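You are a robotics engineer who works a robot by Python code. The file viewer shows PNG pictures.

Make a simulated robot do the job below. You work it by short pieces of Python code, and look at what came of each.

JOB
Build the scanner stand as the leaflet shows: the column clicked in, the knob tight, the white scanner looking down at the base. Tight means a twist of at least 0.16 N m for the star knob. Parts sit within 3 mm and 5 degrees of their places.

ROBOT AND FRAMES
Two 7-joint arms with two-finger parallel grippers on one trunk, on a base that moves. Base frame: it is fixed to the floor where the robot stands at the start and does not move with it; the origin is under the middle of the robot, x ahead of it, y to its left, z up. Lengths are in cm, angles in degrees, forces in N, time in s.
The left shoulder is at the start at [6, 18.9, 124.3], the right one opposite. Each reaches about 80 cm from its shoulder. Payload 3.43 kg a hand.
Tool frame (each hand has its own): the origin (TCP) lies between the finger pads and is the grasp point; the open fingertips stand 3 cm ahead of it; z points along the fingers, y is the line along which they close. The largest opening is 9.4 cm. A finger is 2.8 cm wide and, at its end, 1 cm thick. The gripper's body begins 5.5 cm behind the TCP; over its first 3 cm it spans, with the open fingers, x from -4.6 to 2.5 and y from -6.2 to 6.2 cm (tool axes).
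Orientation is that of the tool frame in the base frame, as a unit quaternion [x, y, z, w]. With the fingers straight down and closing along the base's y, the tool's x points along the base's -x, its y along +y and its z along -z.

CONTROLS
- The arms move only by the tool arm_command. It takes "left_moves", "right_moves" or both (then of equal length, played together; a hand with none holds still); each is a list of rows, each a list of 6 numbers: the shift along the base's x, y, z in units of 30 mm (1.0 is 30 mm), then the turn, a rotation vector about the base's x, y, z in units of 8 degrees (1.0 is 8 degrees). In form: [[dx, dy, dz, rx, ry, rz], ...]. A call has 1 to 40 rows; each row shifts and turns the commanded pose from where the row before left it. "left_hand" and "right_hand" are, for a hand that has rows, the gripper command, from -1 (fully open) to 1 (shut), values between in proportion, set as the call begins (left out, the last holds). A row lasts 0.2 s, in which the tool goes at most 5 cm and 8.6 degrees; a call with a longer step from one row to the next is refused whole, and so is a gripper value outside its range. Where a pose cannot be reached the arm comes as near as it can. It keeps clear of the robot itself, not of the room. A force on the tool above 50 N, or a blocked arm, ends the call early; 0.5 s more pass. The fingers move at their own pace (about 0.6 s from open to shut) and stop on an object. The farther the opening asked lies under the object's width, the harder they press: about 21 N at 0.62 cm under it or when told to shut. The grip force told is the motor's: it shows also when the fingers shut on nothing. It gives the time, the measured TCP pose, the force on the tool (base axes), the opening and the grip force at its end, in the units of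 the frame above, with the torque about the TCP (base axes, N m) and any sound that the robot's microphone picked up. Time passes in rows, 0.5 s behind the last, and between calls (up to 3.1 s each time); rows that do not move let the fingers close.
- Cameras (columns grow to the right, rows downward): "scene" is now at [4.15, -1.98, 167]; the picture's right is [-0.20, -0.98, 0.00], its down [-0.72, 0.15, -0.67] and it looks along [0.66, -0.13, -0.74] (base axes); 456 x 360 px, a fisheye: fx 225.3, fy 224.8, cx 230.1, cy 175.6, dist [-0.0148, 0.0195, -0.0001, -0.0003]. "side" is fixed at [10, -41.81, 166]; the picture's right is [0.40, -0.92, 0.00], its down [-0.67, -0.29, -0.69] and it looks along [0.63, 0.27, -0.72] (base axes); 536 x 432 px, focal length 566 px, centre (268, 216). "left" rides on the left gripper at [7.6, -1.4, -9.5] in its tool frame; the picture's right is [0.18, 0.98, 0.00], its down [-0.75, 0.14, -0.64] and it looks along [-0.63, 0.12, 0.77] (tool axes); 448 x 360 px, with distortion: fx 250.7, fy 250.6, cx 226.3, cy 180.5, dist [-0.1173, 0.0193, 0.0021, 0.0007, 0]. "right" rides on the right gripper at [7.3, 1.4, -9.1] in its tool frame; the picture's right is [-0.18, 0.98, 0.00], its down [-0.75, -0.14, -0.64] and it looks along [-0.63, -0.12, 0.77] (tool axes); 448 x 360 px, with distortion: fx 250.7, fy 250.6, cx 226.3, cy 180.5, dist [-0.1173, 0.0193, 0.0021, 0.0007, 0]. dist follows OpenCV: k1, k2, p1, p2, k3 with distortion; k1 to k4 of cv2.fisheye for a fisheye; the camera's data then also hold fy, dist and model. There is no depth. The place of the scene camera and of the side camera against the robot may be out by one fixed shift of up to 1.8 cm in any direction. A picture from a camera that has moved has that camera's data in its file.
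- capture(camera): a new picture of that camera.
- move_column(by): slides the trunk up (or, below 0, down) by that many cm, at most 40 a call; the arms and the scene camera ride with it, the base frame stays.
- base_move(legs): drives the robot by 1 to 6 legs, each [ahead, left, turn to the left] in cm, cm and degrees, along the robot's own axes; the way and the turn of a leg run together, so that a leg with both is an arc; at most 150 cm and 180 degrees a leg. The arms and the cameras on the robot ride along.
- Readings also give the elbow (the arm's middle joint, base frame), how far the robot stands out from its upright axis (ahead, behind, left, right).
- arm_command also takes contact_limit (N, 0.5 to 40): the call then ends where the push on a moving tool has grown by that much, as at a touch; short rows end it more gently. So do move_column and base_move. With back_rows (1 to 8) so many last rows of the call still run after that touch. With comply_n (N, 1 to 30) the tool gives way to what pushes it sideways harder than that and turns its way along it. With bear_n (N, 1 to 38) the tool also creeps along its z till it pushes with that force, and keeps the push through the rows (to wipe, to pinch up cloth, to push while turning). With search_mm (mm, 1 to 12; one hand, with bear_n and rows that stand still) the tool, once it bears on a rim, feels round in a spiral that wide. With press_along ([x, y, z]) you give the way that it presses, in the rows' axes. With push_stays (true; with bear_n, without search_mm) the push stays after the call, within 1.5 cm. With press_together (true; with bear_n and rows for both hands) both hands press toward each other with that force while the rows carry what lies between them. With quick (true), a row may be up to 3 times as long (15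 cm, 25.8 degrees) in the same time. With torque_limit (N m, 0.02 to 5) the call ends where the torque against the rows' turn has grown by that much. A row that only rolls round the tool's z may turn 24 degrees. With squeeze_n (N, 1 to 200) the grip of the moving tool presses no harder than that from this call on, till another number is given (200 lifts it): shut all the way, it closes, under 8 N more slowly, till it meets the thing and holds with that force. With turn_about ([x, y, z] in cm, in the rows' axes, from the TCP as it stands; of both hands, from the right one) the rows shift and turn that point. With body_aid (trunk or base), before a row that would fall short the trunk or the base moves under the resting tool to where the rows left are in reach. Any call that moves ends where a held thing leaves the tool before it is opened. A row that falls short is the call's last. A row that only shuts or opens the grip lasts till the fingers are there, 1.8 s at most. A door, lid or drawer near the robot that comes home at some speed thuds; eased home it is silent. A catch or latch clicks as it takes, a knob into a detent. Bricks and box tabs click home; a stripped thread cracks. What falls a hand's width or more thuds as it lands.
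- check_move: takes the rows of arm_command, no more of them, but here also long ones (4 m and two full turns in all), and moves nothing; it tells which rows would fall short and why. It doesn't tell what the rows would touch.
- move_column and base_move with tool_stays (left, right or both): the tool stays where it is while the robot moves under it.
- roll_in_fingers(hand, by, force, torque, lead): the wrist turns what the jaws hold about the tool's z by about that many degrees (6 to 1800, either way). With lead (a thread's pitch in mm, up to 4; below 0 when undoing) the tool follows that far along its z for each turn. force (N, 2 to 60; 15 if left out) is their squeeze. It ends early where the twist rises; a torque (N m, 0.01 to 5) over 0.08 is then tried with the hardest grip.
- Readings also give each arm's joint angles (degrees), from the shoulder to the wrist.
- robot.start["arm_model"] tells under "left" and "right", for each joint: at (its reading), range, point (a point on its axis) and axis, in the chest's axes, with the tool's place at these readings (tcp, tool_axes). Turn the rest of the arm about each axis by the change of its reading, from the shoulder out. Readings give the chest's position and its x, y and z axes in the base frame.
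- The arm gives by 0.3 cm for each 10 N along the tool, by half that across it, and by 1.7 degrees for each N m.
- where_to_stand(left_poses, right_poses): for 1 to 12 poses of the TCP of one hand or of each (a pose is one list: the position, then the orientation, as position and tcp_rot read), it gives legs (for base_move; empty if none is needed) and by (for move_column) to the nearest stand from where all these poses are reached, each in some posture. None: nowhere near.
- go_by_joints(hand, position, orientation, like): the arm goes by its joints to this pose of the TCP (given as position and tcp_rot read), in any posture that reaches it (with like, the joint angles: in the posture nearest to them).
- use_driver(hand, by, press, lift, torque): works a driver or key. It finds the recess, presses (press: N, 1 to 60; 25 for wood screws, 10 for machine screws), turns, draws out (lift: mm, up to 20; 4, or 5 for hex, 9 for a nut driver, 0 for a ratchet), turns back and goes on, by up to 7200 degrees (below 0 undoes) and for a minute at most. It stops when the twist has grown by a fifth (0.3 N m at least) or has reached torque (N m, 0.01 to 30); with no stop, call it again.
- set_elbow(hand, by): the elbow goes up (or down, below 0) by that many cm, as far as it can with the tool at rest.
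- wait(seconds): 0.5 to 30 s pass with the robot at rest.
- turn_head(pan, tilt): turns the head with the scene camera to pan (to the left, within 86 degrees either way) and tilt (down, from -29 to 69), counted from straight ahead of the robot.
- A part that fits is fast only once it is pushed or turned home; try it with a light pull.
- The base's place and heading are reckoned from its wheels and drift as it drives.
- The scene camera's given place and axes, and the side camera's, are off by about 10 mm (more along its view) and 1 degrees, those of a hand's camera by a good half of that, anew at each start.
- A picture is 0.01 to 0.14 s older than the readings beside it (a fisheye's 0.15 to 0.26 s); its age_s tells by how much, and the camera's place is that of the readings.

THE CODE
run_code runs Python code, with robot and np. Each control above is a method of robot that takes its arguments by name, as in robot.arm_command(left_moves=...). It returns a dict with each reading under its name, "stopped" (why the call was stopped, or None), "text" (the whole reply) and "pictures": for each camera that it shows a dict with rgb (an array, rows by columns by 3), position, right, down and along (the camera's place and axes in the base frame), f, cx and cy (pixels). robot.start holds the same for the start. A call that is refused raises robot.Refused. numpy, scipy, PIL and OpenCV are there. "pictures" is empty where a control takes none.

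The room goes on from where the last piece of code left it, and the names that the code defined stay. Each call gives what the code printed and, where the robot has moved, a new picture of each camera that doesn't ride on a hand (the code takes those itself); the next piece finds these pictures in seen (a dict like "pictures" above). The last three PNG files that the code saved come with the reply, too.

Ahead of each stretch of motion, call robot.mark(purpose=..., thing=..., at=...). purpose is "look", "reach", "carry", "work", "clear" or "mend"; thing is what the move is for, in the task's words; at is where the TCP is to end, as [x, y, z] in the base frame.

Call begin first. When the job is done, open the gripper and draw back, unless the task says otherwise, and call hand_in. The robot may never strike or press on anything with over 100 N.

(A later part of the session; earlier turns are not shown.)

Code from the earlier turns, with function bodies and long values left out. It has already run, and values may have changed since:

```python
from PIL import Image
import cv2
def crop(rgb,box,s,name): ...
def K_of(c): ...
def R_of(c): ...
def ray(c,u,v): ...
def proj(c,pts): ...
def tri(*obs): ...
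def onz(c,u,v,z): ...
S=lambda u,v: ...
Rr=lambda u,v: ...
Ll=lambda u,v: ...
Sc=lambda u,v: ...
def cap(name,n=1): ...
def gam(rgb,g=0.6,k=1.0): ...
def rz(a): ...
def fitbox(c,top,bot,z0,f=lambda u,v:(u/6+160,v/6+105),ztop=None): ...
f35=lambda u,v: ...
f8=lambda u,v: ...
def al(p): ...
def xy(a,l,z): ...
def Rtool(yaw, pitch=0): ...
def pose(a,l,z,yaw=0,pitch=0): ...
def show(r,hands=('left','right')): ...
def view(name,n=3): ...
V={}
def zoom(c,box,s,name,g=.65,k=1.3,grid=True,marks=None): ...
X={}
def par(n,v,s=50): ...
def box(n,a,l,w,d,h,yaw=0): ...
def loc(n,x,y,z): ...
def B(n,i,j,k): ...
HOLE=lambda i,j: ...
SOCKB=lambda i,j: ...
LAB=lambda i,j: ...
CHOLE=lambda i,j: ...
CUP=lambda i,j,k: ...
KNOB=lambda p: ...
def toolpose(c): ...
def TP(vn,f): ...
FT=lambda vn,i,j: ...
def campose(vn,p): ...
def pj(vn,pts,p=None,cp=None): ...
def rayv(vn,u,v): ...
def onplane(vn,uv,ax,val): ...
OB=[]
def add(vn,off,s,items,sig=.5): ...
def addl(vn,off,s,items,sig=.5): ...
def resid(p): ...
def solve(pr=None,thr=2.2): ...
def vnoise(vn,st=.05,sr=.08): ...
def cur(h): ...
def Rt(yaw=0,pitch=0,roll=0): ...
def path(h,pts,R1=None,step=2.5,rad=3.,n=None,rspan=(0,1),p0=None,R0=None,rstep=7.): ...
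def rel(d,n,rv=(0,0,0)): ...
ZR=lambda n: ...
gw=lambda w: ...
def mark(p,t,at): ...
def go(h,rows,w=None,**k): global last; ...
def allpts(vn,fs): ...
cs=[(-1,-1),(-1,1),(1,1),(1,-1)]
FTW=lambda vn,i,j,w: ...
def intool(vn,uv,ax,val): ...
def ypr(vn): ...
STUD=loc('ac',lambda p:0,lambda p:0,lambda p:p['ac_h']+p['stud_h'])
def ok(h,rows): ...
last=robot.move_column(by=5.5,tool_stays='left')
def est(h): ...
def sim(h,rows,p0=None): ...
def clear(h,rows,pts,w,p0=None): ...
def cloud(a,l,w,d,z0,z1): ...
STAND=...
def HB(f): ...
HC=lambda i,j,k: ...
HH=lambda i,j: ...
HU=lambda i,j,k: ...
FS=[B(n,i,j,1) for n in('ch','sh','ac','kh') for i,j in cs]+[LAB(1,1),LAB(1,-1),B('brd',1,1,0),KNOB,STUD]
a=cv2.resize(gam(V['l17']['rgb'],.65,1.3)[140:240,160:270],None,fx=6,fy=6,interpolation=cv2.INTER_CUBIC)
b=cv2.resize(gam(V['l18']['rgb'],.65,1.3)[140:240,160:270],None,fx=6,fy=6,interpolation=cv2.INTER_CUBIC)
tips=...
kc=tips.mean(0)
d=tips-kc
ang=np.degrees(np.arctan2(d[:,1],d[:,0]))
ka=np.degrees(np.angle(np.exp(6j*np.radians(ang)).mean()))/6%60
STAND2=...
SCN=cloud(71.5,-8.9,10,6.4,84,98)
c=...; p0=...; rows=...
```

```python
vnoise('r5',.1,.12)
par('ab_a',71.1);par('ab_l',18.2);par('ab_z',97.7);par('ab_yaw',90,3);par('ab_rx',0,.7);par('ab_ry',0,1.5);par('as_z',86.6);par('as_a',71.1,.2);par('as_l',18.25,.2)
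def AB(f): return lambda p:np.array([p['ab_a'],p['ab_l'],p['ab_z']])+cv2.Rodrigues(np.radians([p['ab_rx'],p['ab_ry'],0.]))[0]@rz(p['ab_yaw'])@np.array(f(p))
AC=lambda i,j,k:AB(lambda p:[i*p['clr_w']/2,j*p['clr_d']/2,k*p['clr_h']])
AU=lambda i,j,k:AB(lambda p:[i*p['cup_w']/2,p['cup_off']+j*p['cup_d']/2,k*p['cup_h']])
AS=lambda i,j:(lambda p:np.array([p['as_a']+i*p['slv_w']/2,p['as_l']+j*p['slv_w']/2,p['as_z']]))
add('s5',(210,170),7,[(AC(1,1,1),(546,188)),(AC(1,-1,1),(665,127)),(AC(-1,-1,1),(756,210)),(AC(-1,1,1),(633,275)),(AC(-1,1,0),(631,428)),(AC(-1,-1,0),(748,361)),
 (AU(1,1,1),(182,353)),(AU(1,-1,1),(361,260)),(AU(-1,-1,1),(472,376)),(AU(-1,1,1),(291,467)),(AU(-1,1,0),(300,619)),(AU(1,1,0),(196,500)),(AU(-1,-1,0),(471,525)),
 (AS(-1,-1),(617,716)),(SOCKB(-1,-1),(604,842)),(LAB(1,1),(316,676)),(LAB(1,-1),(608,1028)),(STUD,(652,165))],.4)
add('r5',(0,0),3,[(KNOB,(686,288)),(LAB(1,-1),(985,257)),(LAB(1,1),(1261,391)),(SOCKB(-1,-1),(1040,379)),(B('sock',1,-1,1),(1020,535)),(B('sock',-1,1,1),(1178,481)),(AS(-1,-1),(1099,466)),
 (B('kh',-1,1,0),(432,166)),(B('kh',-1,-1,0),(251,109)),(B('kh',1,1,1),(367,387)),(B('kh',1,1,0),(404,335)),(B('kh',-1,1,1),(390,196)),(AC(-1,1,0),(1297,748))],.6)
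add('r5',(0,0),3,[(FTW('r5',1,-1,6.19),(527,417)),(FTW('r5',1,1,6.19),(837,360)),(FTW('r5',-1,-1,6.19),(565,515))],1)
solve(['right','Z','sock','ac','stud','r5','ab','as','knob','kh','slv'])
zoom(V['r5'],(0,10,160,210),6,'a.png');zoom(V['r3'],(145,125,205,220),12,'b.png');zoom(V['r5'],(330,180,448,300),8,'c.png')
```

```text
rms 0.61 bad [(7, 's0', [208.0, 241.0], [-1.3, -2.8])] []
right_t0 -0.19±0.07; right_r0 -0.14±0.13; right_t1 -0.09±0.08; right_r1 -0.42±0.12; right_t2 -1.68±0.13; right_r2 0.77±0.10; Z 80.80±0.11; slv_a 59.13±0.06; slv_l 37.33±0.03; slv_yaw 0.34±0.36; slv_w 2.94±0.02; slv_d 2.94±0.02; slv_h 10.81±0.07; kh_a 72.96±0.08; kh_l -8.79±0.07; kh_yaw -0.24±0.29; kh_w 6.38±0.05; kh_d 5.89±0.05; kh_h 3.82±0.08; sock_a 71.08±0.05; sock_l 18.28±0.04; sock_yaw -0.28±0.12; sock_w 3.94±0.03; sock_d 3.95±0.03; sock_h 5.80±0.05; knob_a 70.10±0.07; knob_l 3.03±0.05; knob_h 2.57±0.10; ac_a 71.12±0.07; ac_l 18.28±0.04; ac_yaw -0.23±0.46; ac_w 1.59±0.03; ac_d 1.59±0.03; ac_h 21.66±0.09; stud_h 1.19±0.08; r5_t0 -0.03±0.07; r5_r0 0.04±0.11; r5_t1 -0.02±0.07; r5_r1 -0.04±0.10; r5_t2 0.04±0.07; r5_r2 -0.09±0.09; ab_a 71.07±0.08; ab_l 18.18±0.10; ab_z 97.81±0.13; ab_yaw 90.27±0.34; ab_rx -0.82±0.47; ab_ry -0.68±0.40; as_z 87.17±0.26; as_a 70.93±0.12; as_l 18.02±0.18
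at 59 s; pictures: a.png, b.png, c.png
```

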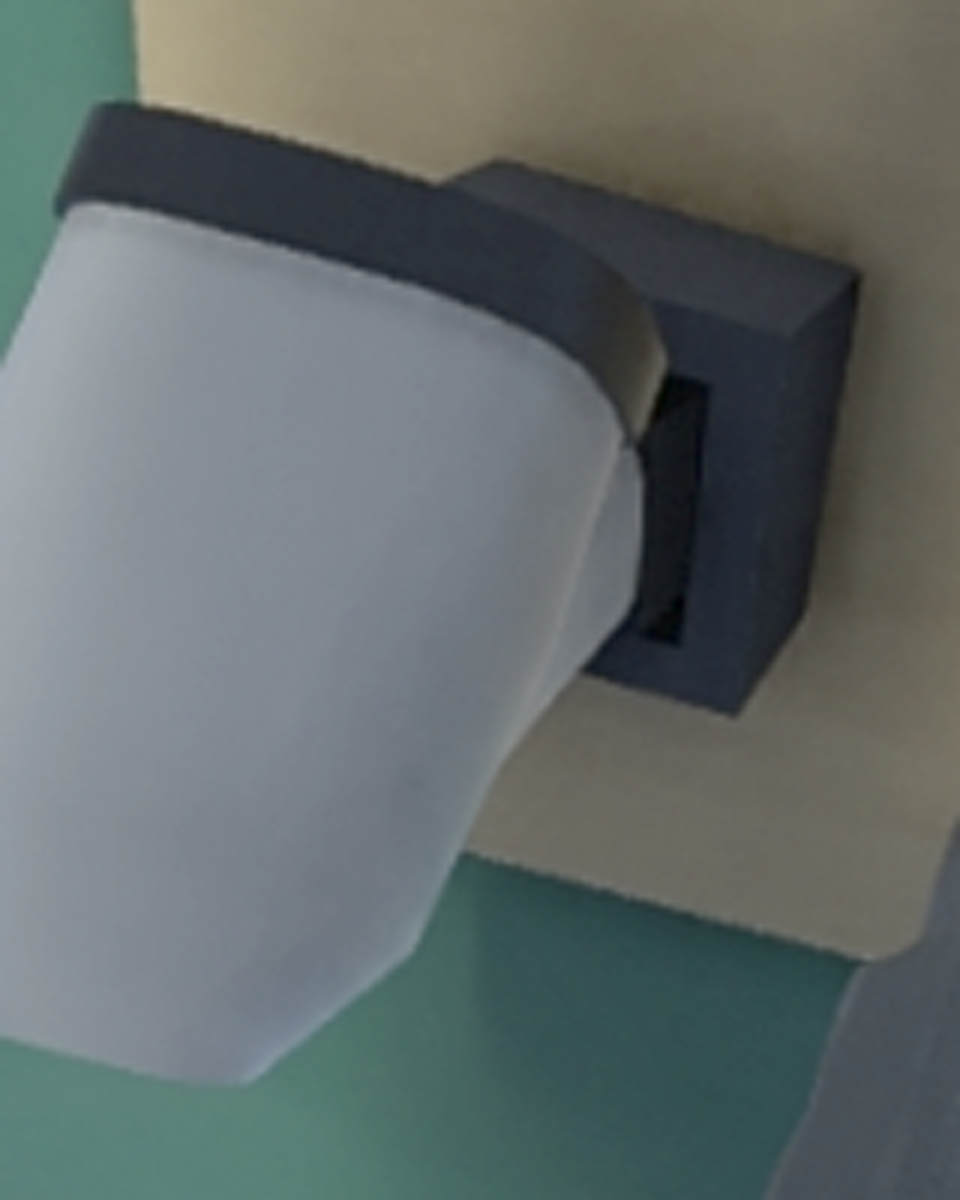

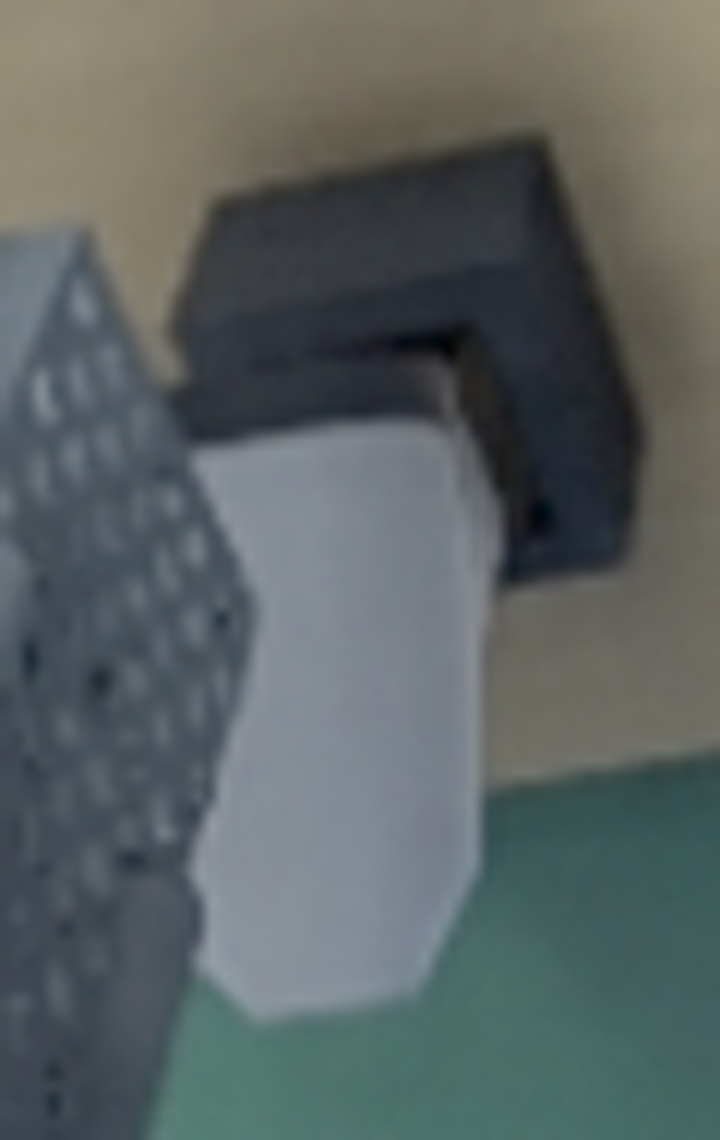

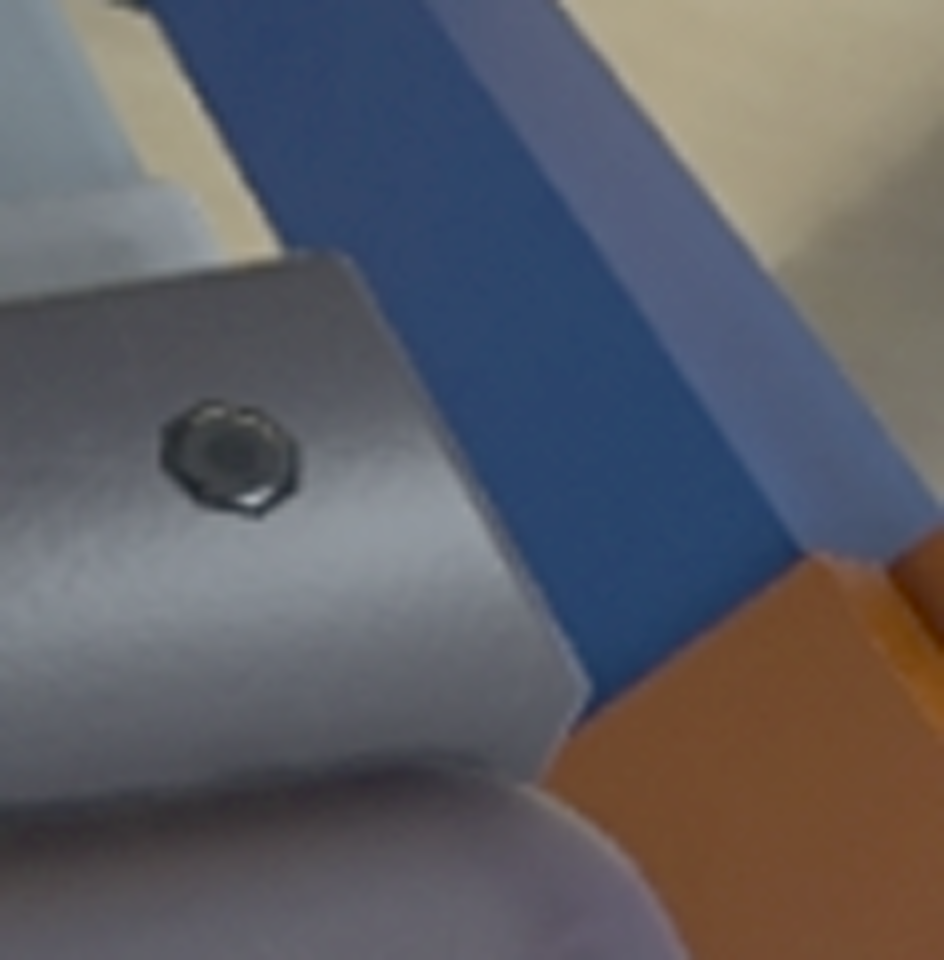

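```python
def triv(*obs):
    A=np.zeros((3,3));b=np.zeros(3);rs=[rayv(*o) for o in obs]
    for o,d in rs:
        M=np.eye(3)-np.outer(d,d);A+=M;b+=M@o
    p=np.linalg.solve(A,b)
    return p,[round(float(np.linalg.norm(np.cross(p-o,d))),2) for o,d in rs]
R5=lambda u,v:('r5',u/6,v/6+10);R3=lambda u,v:('r3',u/12+145,v/12+125);S0=lambda u,v:('s0',u/8+320,v/8+310)
print('rearL',triv(R5(250,1084),R3(415,995),S0(890,180)))
print('rearR',triv(R3(250,1022),S0(995,272)))
print('kinkL',triv(R5(415,947),R3(482,865)))
print('frontL',triv(R5(560,350),R3(435,425),S0(528,430)))
print('frontR',triv(R5(85,203),S0(740,660)))
print('bezelL',triv(R5(668,355),R3(452,365)))
p0=est('right')
gk=np.array([X['knob_a'],X['knob_l'],84.45])
rows=path('right',[gk+[0,0,5],gk],Rt(ka),p0=p0,rad=2,step=2.6)
c=clear('right',rows,np.r_[STAND2,SCN],6.2,p0);print(c)
if min(v[0] for v in c.values())>.8 and ok('right',rows):
    go('right',rows)
    V['r6']=view('right',4);print(toolpose(V['r6'])[0],ypr('r6'))
    zoom(V['r6'],(0,0,448,270),3,'a.png',marks=allpts('r6',FS))
```

```text
rearL (array([74.71, -7.54, 95.64]), [0.1, 0.04, 0.11])
rearR (array([74.64, -9.98, 95.8 ]), [0.03, 0.03])
kinkL (array([74.34, -6.7 , 93.6 ]), [0.01, 0.01])
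frontL (array([68.41, -6.1 , 90.99]), [0.29, 0.34, 0.06])
frontR (array([ 68.37, -11.45,  90.9 ]), [0.13, 0.13])
bezelL (array([68.87, -5.96, 88.94]), [0.03, 0.03])
{'f+': (8.18, 3), 'f-': (3.68, 4), 'body': (1.83, 4), 'cam': (4.15, 5)}
check: every row is in reach
right xyz [60.65, -34.95, 84.6] al [69.93  3.11 84.6 ] ypr [31.35  0.11 -0.  ] F [1.0, -0.7, 0.3] M [0.02, 0.03, -0.01] w 6.19 gf 0.2 q [-6.1, 72.7, 21.4, 69.4, -0.3, 16.5, -26.0]
t 60.2 stopped None chest [29.17, 3.2, 130.0]
   right joints allow a turn about the tool's z of : [200.0, -140.0]
[69.92  3.2  84.57] [31.38  0.21 -0.01]
at 60 s; pictures: scene, side, a.png
```

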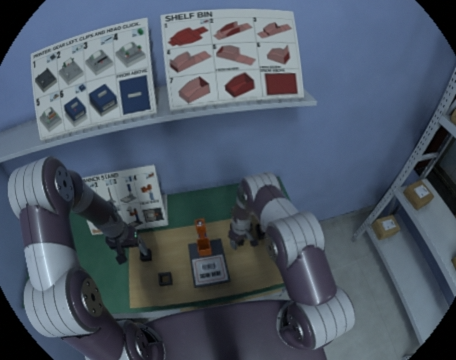

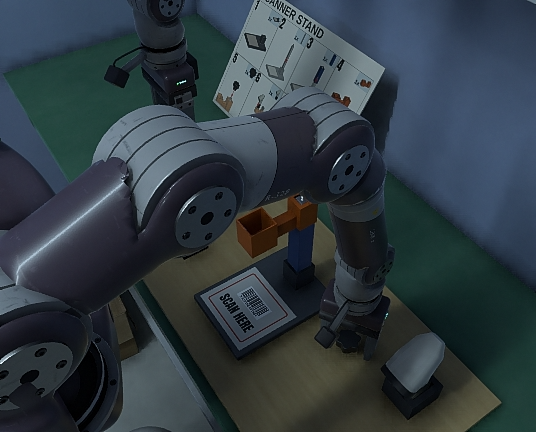

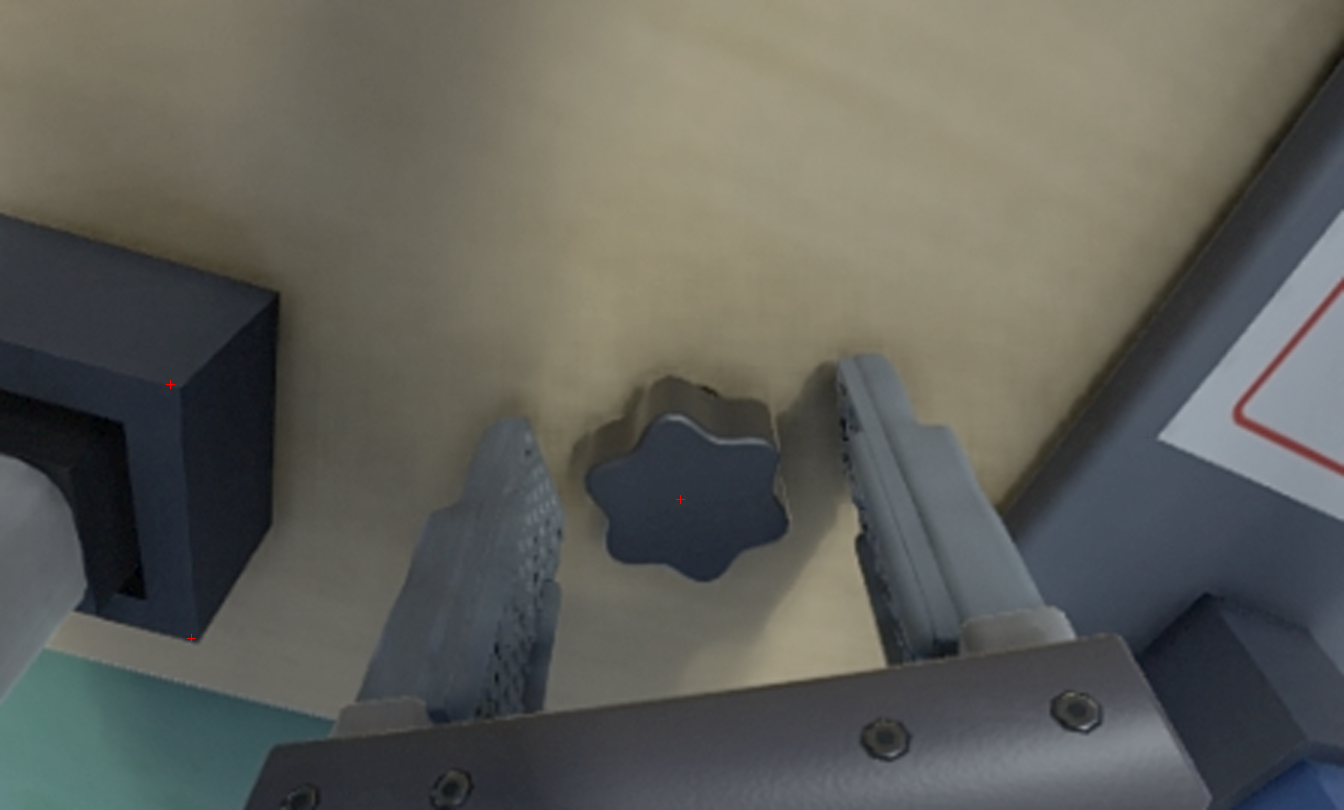

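```python
vnoise('r6',.1,.12);par('knob_r',2,.2);par('knob_ang',31.5,5)
KT=lambda k:(lambda p:KNOB(p)+rz(p['knob_ang']+60*k)@[p['knob_r'],0,0])
add('r6',(0,0),3,[(KT(0),(706,582)),(KT(1),(788,533)),(KT(2),(777,447)),(KT(3),(670,415)),(KT(4),(587,476)),(KT(5),(611,556))],.8)
add('r6',(0,0),3,[(LAB(1,-1),(1157,437)),(SOCKB(-1,-1),(1207,593)),(B('sock',-1,-1,1),(1311,741)),(AS(-1,-1),(1313,759)),(B('kh',-1,1,0),(281,293)),(B('kh',-1,1,1),(179,388)),(B('kh',1,1,1),(198,642)),(B('kh',1,1,0),(273,523))],.7)
solve(['right','Z','sock','ac','stud','r6','ab','as','knob','kh','fx'])
t,R=toolpose(V['r6']);t=t+[X[f'r6_t{i}'] for i in range(3)];print('tcp',t,'knob-tcp',KNOB(X)-t,'in tool',R.T@(KNOB(X)-t))
zoom(V['r6'],(160,105,300,215),9,'a.png',marks=allpts('r6',[KT(k) for k in range(6)]+[FTW('r6',i,j,6.19) for i,j in cs]))
zoom(V['r6'],(0,60,110,240),7,'b.png',g=.5,k=2.5)
```

```text
rms 0.62 bad [(7, 's0', [208.0, 241.0], [-1.3, -2.8]), (185, 'l11', [177.0, 102.0], [2.2, 0.0]), (291, 's5', [298.0, 272.0], [-2.7, -1.0])] []
right_t0 -0.23±0.07; right_r0 -0.13±0.12; right_t1 -0.10±0.07; right_r1 -0.45±0.11; right_t2 -1.68±0.12; right_r2 0.77±0.10; Z 80.80±0.11; kh_a 72.93±0.07; kh_l -8.77±0.06; kh_yaw -0.24±0.24; kh_w 6.34±0.04; kh_d 5.91±0.04; kh_h 3.90±0.05; sock_a 71.06±0.05; sock_l 18.27±0.04; sock_yaw -0.30±0.12; sock_w 3.94±0.03; sock_d 3.94±0.03; sock_h 5.84±0.05; knob_a 70.09±0.07; knob_l 3.02±0.04; knob_h 2.70±0.08; fx 1.35±0.02; ac_a 71.10±0.07; ac_l 18.28±0.04; ac_yaw -0.24±0.46; ac_w 1.59±0.03; ac_d 1.59±0.03; ac_h 21.69±0.09; stud_h 1.19±0.08; ab_a 71.07±0.08; ab_l 18.20±0.10; ab_z 97.80±0.13; ab_yaw 90.26±0.34; ab_rx -0.83±0.47; ab_ry -0.68±0.40; as_z 86.82±0.14; as_a 71.00±0.08; as_l 18.27±0.11; r6_t0 0.03±0.06; r6_r0 0.01±0.11; r6_t1 -0.12±0.07; r6_r1 -0.11±0.12; r6_t2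 -0.02±0.06; r6_r2 -0.00±0.09; knob_r 2.03±0.02; knob_ang 30.07±0.60
tcp [69.95  3.08 84.55] knob-tcp [ 0.14 -0.06 -1.05] in tool [-0.09 -0.12  1.05]
at 60 s; pictures: a.png, b.png
```

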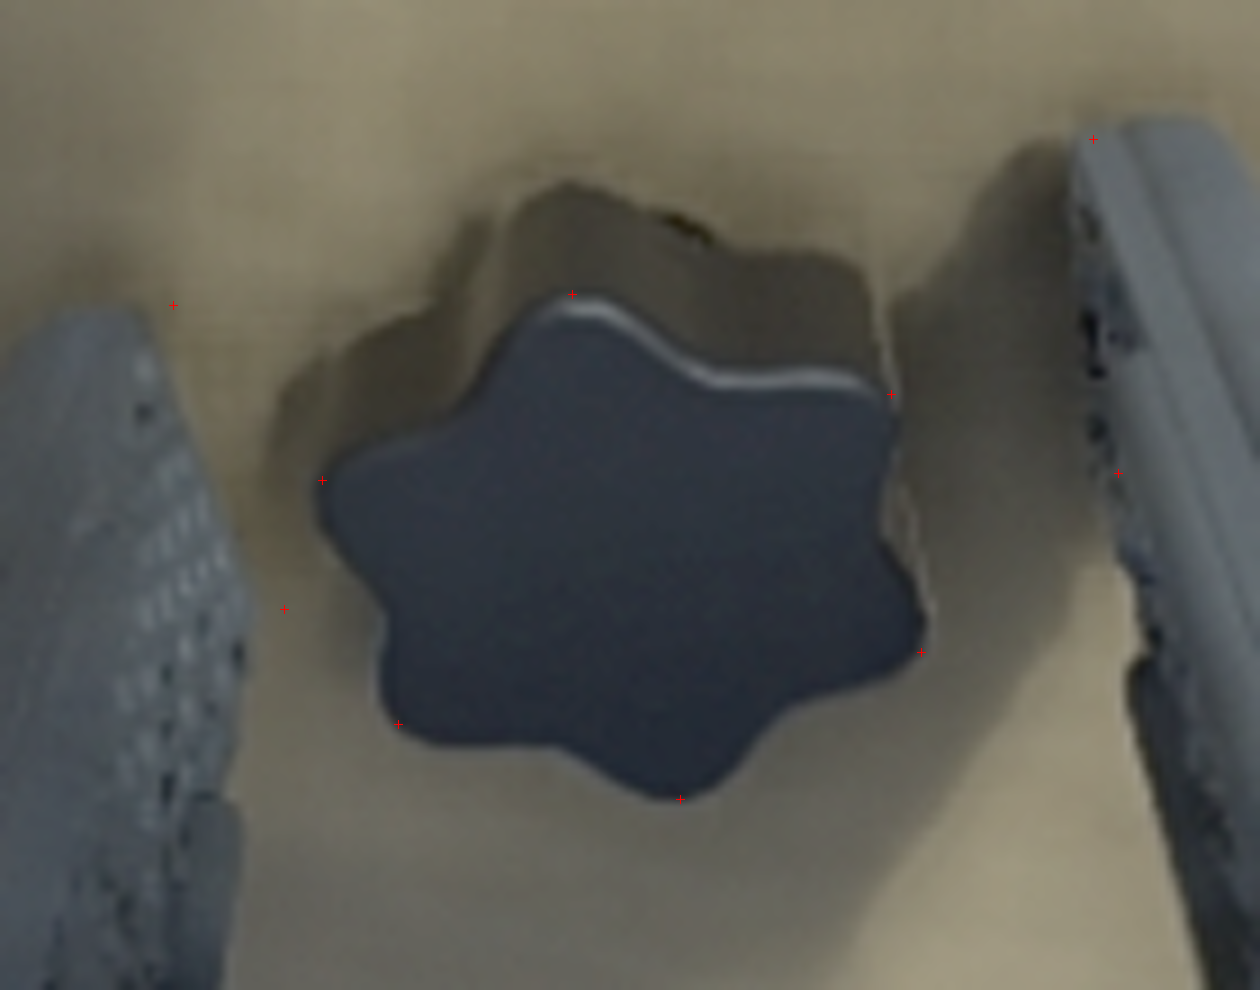

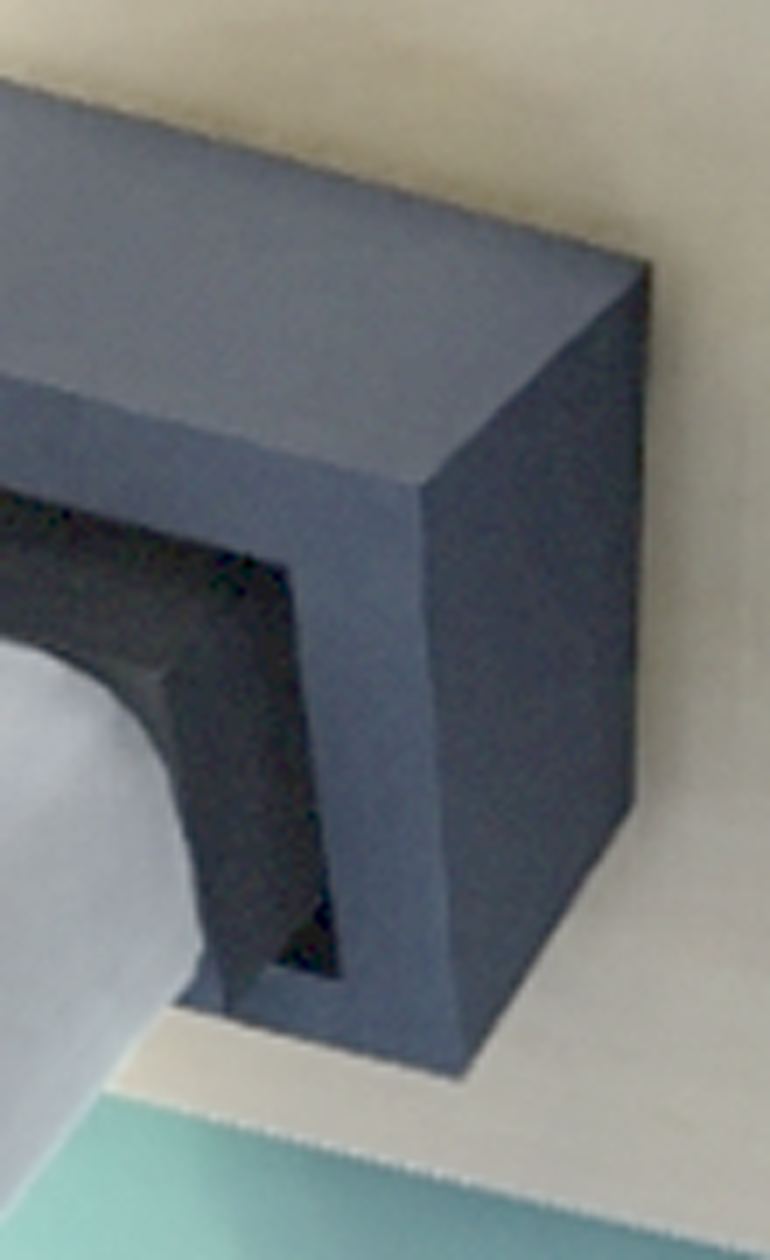

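```python
for i,(vn,f,uv,s) in enumerate(OB):
    if f.__qualname__.startswith('TP') and not vn.endswith('f'):
        V[vn+'f']=V[vn];OB[i]=(vn+'f',f,uv,s)
solve(['right','left','Z','ac','knob'])
t,R=toolpose(V['r6']);t=t+[X[f'r6_t{i}'] for i in range(3)];d=KNOB(X)-t;print(d)
go('right',rel((d[0],d[1],0),1,(0,0,-.6))+ZR(3),w=0)
V['r7']=view('right',3)
p0=(cur('right')[0]+toolpose(V['r7'])[0])/2;print(p0)
tgt=np.array([X['ac_a'],X['ac_l'],109.2])
rows=path('right',[p0+[.3,1.5,26],tgt],Rt(170),p0=p0,rad=9,rspan=(.03,1),step=3,rstep=8.4)
c=clear('right',rows,np.r_[STAND2,SCN],3.7,p0);print(len(rows),c)
if 3.1<last['right_grip_width']<4.2 and min(v[0] for v in c.values())>.8 and ok('right',rows):
    mark('carry','star knob',(tgt[0],tgt[1],107.2))
    go('right',rows)
    V['r8']=view('right',4);print(toolpose(V['r8'])[0],ypr('r8'))
    FS=[B(n,i,j,1) for n in('ch','sh','ac','kh') for i,j in cs]+[LAB(i,j) for i,j in cs]+[STUD]+[AC(i,j,k) for i,j in cs for k in(0,1)]+[AU(i,j,1) for i,j in cs]
    zoom(V['r8'],(0,0,448,270),3,'a.png',marks=allpts('r8',FS))
    zoom(V['r8'],(160,85,300,215),9,'b.png',marks=allpts('r8',FS))
    V['s6']=view('side',3);zoom(V['s6'],(250,140,360,260),9,'c.png')
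```

```text
rms 0.61 bad [(7, 's0', [208.0, 241.0], [-1.3, -2.8]), (185, 'l11', [177.0, 102.0], [2.3, 0.0]), (291, 's5', [298.0, 272.0], [-2.7, -0.9])] []
left_t0 0.70±0.03; left_r0 0.30±0.11; left_t1 0.15±0.05; left_r1 0.00±0.11; left_t2 0.68±0.11; left_r2 -0.26±0.11; right_t0 -0.18±0.04; right_r0 -0.11±0.13; right_t1 -0.10±0.06; right_r1 -0.52±0.13; right_t2 -1.67±0.12; right_r2 0.84±0.11; Z 80.80±0.11; knob_a 70.09±0.08; knob_l 3.01±0.06; knob_h 2.70±0.08; ac_a 71.15±0.08; ac_l 18.27±0.05; ac_yaw -0.34±0.46; ac_w 1.59±0.03; ac_d 1.59±0.03; ac_h 21.67±0.09; knob_r 2.03±0.02; knob_ang 29.96±0.61
[ 0.13 -0.03 -1.06]
right xyz [60.93, -35.1, 84.59] al [70.25  3.13 84.59] ypr [31.01 -0.11  0.12] F [0.4, 0.3, 0.4] M [-0.01, -0.01, -0.05] w 3.63 gf 21.0 q [-5.9, 72.9, 21.3, 69.2, 0.5, 16.5, -26.6]
t 61.0 stopped None chest [29.17, 3.21, 129.99]
   left_mean force : [-0.06, 0.14, 0.09]
   right_mean force : [0.16, -0.01, 0.81]
   right joints allow a turn about the tool's z of : [200.0, -140.0]
[70.26  3.05 84.55]
19 {'f+': (2.71, 18), 'f-': (2.6, 17), 'body': (1.81, 0), 'cam': (0.89, 4)}
check: every row is in reach
right xyz [69.9, -22.88, 109.29] al [ 71.25  18.26 109.29] ypr [170.05  -0.3   -0.13] F [0.0, -0.3, -0.7] M [-0.01, 0.02, -0.04] w 3.63 gf 20.9 q [-24.7, 42.5, 14.3, 80.9, 0.3, 42.3, -146.7]
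t 65.4 stopped None chest [29.18, 3.26, 129.99]
   right joints allow a turn about the tool's z of : [320.0, -20.0]
[ 71.19  18.49 109.31] [170.1   -0.11  -0.14]
at 65 s; pictures: scene, side, a.png, b.png, c.png
```

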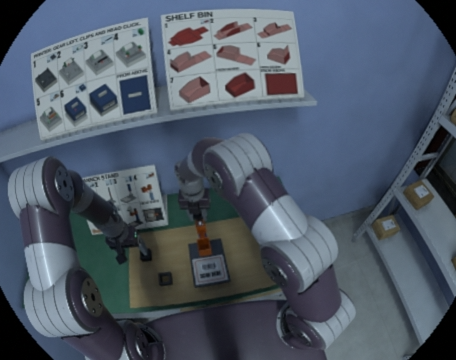

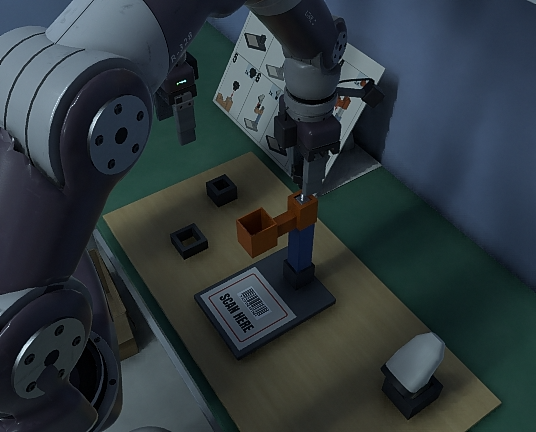

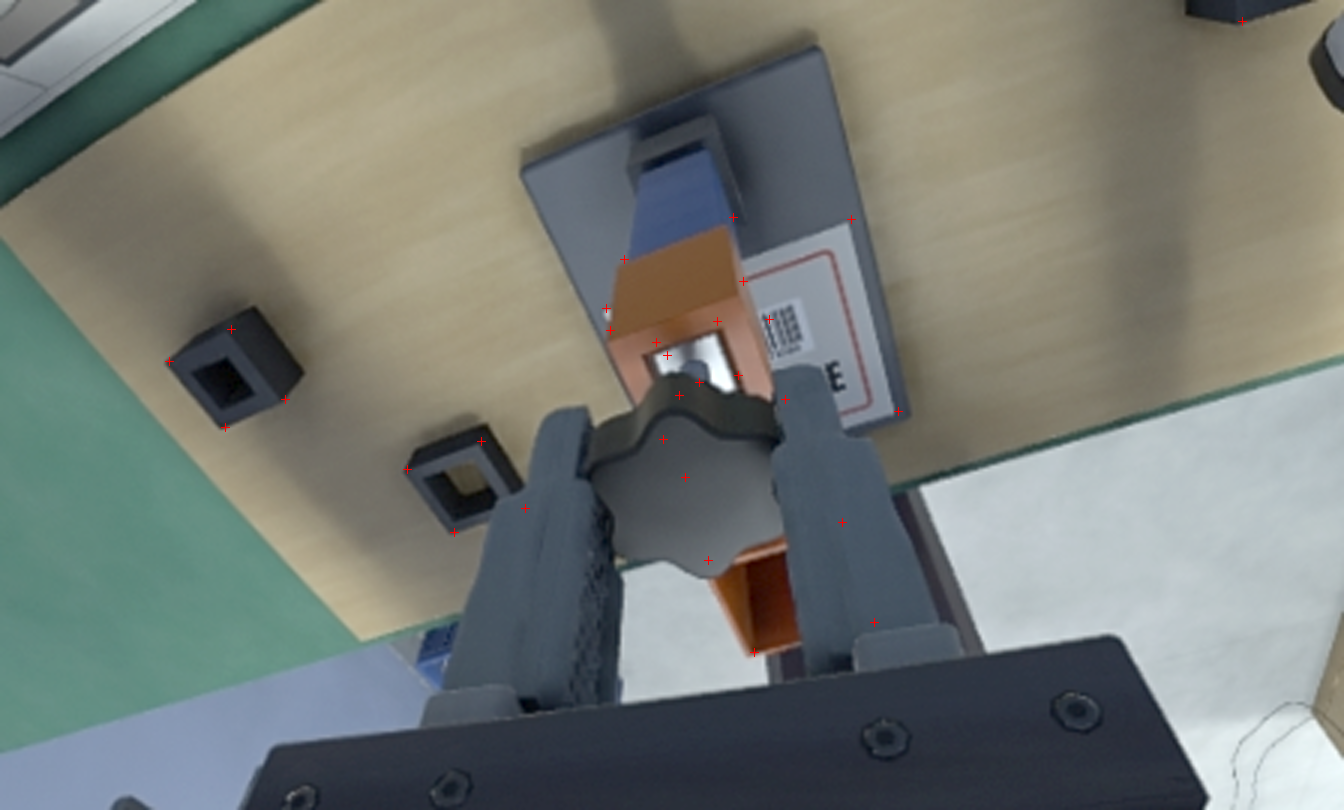

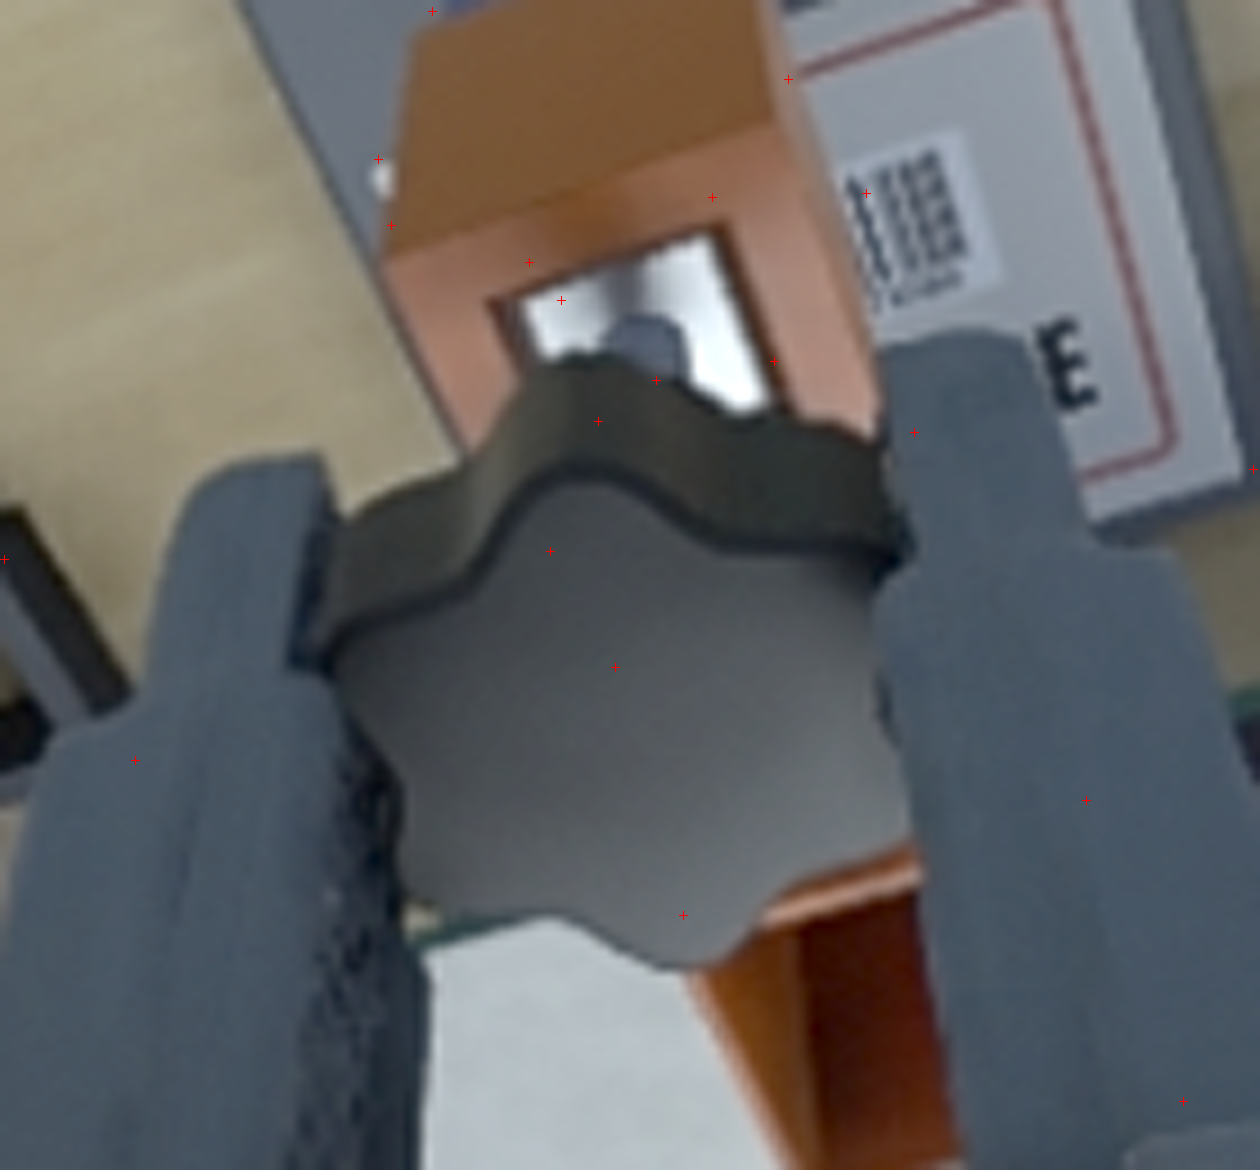

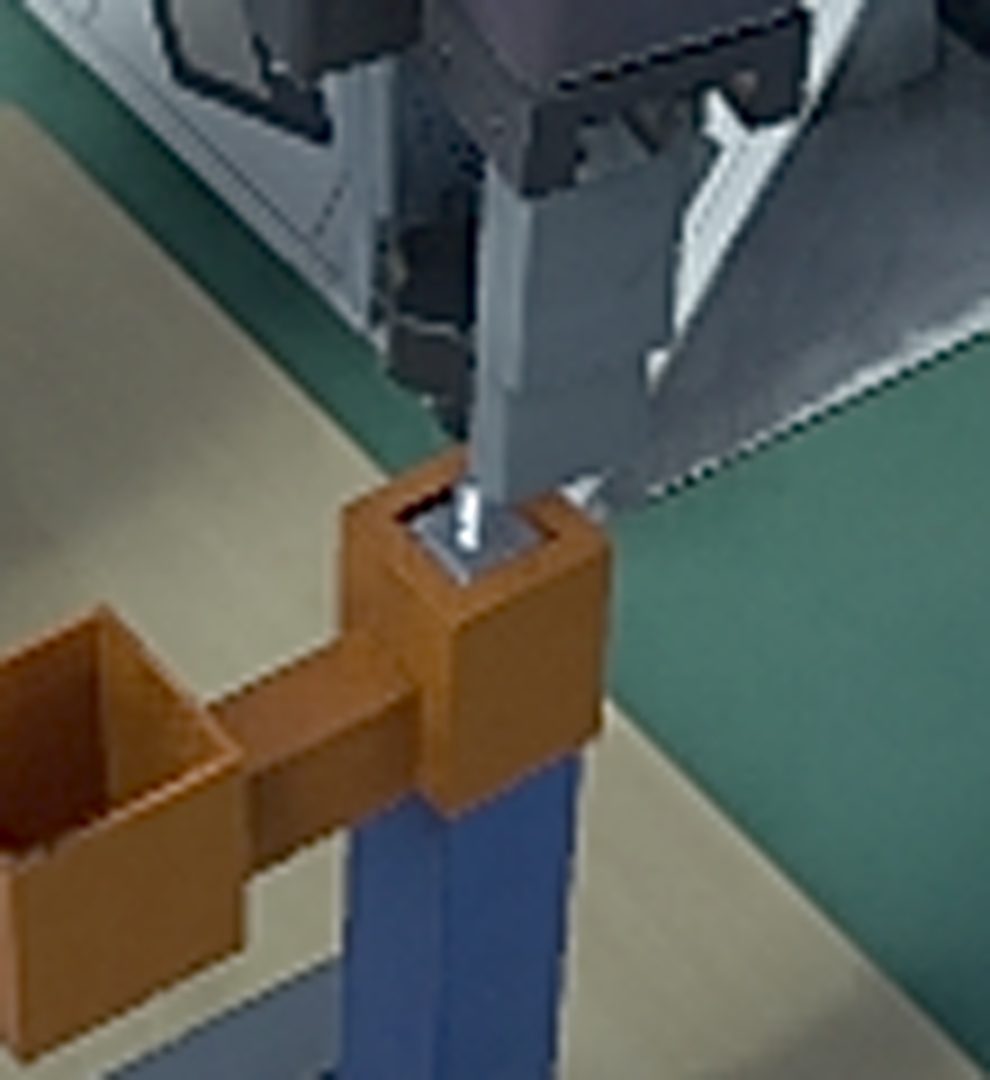

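```python
vnoise('r8',.12,.13)
add('r8',(160,85),9,[(AC(1,-1,1),(378,265)),(AC(-1,-1,1),(780,118)),(AC(1,-1,0),(415,35)),(B('ac',1,1,1),(520,299)),(B('ac',1,-1,1),(709,233))],.5)
AH=lambda i,j:AB(lambda p:[i*p['chole']/2,j*p['chole']/2,p['clr_h']])
add('r8',(160,85),9,[(AH(1,-1),(484,300)),(AH(-1,-1),(730,216))],.5)
add('r8',(0,0),3,[(AC(-1,-1,0),(727,223)),(LAB(1,-1),(848,222)),(LAB(-1,-1),(895,414)),(AU(1,1,1),(749,657)),(B('brd',-1,1,0),(361,641)),(B('ch',1,-1,0),(256,305)),(B('ch',-1,-1,0),(305,372)),(B('ch',1,1,1),(166,362)),(B('ch',-1,1,1),(222,428)),
 (B('sh',1,1,1),(403,469)),(B('sh',-1,1,1),(451,533)),(B('sh',1,-1,0),(487,422)),(B('kh',-1,1,0),(1186,14)),(B('sock',1,-1,1),(717,127))],.6)
add('r8',(0,0),3,[(AS(1,-1),(707,150)),(AS(1,1),(640,176))],.8)
solve(['right','left','Z','ac','knob','r8','ab','as','stud','sock'])
t,R=toolpose(V['r8']);t=t+[X[f'r8_t{i}'] for i in range(3)];print('tcp',t,'stud',STUD(X),STUD(X)-t)
zk=84.57-X['Z']-X['knob_h']
kk=np.array([intool('r8',(160+u/9,85+v/9),2,zk) for u,v in((580,463),(683,970))]);print(kk,kk.mean(0),np.linalg.norm(kk[0]-kk[1]),'world off',R@kk.mean(0))
zoom(V['r8'],(190,25,270,105),12,'a.png')
```

```text
rms 0.62 bad [(7, 's0', [208.0, 241.0], [-1.2, -2.7]), (291, 's5', [298.0, 272.0], [-2.8, -1.3])] []
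left_t0 0.70±0.03; left_r0 0.22±0.10; left_t1 0.14±0.05; left_r1 0.01±0.10; left_t2 0.60±0.10; left_r2 -0.28±0.10; right_t0 -0.19±0.04; right_r0 -0.26±0.10; right_t1 -0.14±0.05; right_r1 -0.47±0.11; right_t2 -1.74±0.11; right_r2 0.83±0.10; Z 80.86±0.10; sock_a 71.07±0.05; sock_l 18.27±0.04; sock_yaw -0.37±0.14; sock_w 3.95±0.03; sock_d 3.95±0.03; sock_h 5.86±0.04; knob_a 70.08±0.07; knob_l 3.02±0.05; knob_h 2.71±0.07; ac_a 71.04±0.05; ac_l 18.27±0.04; ac_yaw -0.33±0.45; ac_w 1.58±0.02; ac_d 1.59±0.02; ac_h 21.77±0.07; stud_h 1.19±0.08; ab_a 71.06±0.05; ab_l 18.23±0.05; ab_z 97.93±0.10; ab_yaw 90.02±0.23; ab_rx -0.51±0.32; ab_ry -1.19±0.27; as_z 86.86±0.12; as_a 71.03±0.06; as_l 18.33±0.07; knob_r 2.03±0.02; knob_ang 29.99±0.60; r8_t0 0.08±0.09; r8_r0 -0.06±0.11; r8_t1 -0.10±0.06; r8_r1 0.10±0.10; r8_t2 -0.08±0.07; r8_r2 0.01±0.09
tcp [ 71.27  18.39 109.23] stud [ 71.04  18.27 103.83] [-0.23 -0.12 -5.4 ]
[[ 2.02  0.08  0.99]
 [-2.04 -0.04  0.99]] [-0.01  0.02  0.99] 4.060250628750466 world off [-0.01 -0.02 -0.99]
at 65 s; pictures: a.png
```

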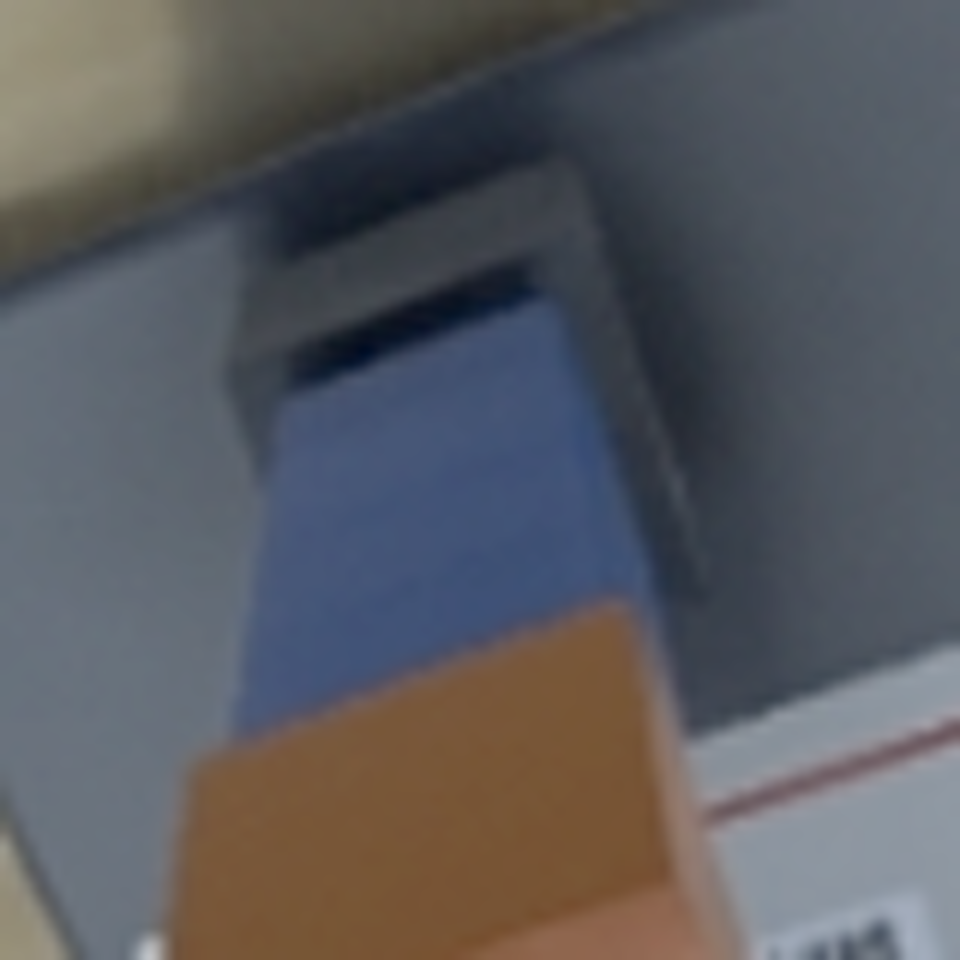

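```python
go('right',rel((-.21,-.10,-1.2),3)+rel((0,0,-1.6),10),contact_limit=3)
V['r9']=view('right',4);print(toolpose(V['r9'])[0],ypr('r9'))
zoom(V['r9'],(160,65,300,215),8,'b.png',marks=allpts('r9',FS))
V['s7']=view('side',3);zoom(V['s7'],(250,140,360,260),9,'c.png')
```

```text
right xyz [69.56, -22.72, 107.26] al [ 70.87  18.21 107.26] ypr [170.05  -0.19  -0.17] F [0.1, -0.8, -1.0] M [-0.02, -0.05, 0.02] w 3.63 gf 21.1 q [-24.8, 44.1, 15.6, 80.8, 0.4, 39.3, -146.6]
t 68.1 stopped stopped in row 11 (right hand): the force on the tool changed by as much as was asked; the commanded pose now lies on the row's line, as far along as the tool got chest [29.19, 3.26, 129.99]
   right joints allow a turn about the tool's z of : [310.0, -20.0]
   stopped in row 11 (right hand) : the force on the tool changed by as much as was asked; the commanded pose now lies on the row's line, as far along as the tool got
[ 70.98  18.29 107.14] [170.03  -0.25  -0.16]
at 68 s; pictures: scene, side, b.png, c.png
```

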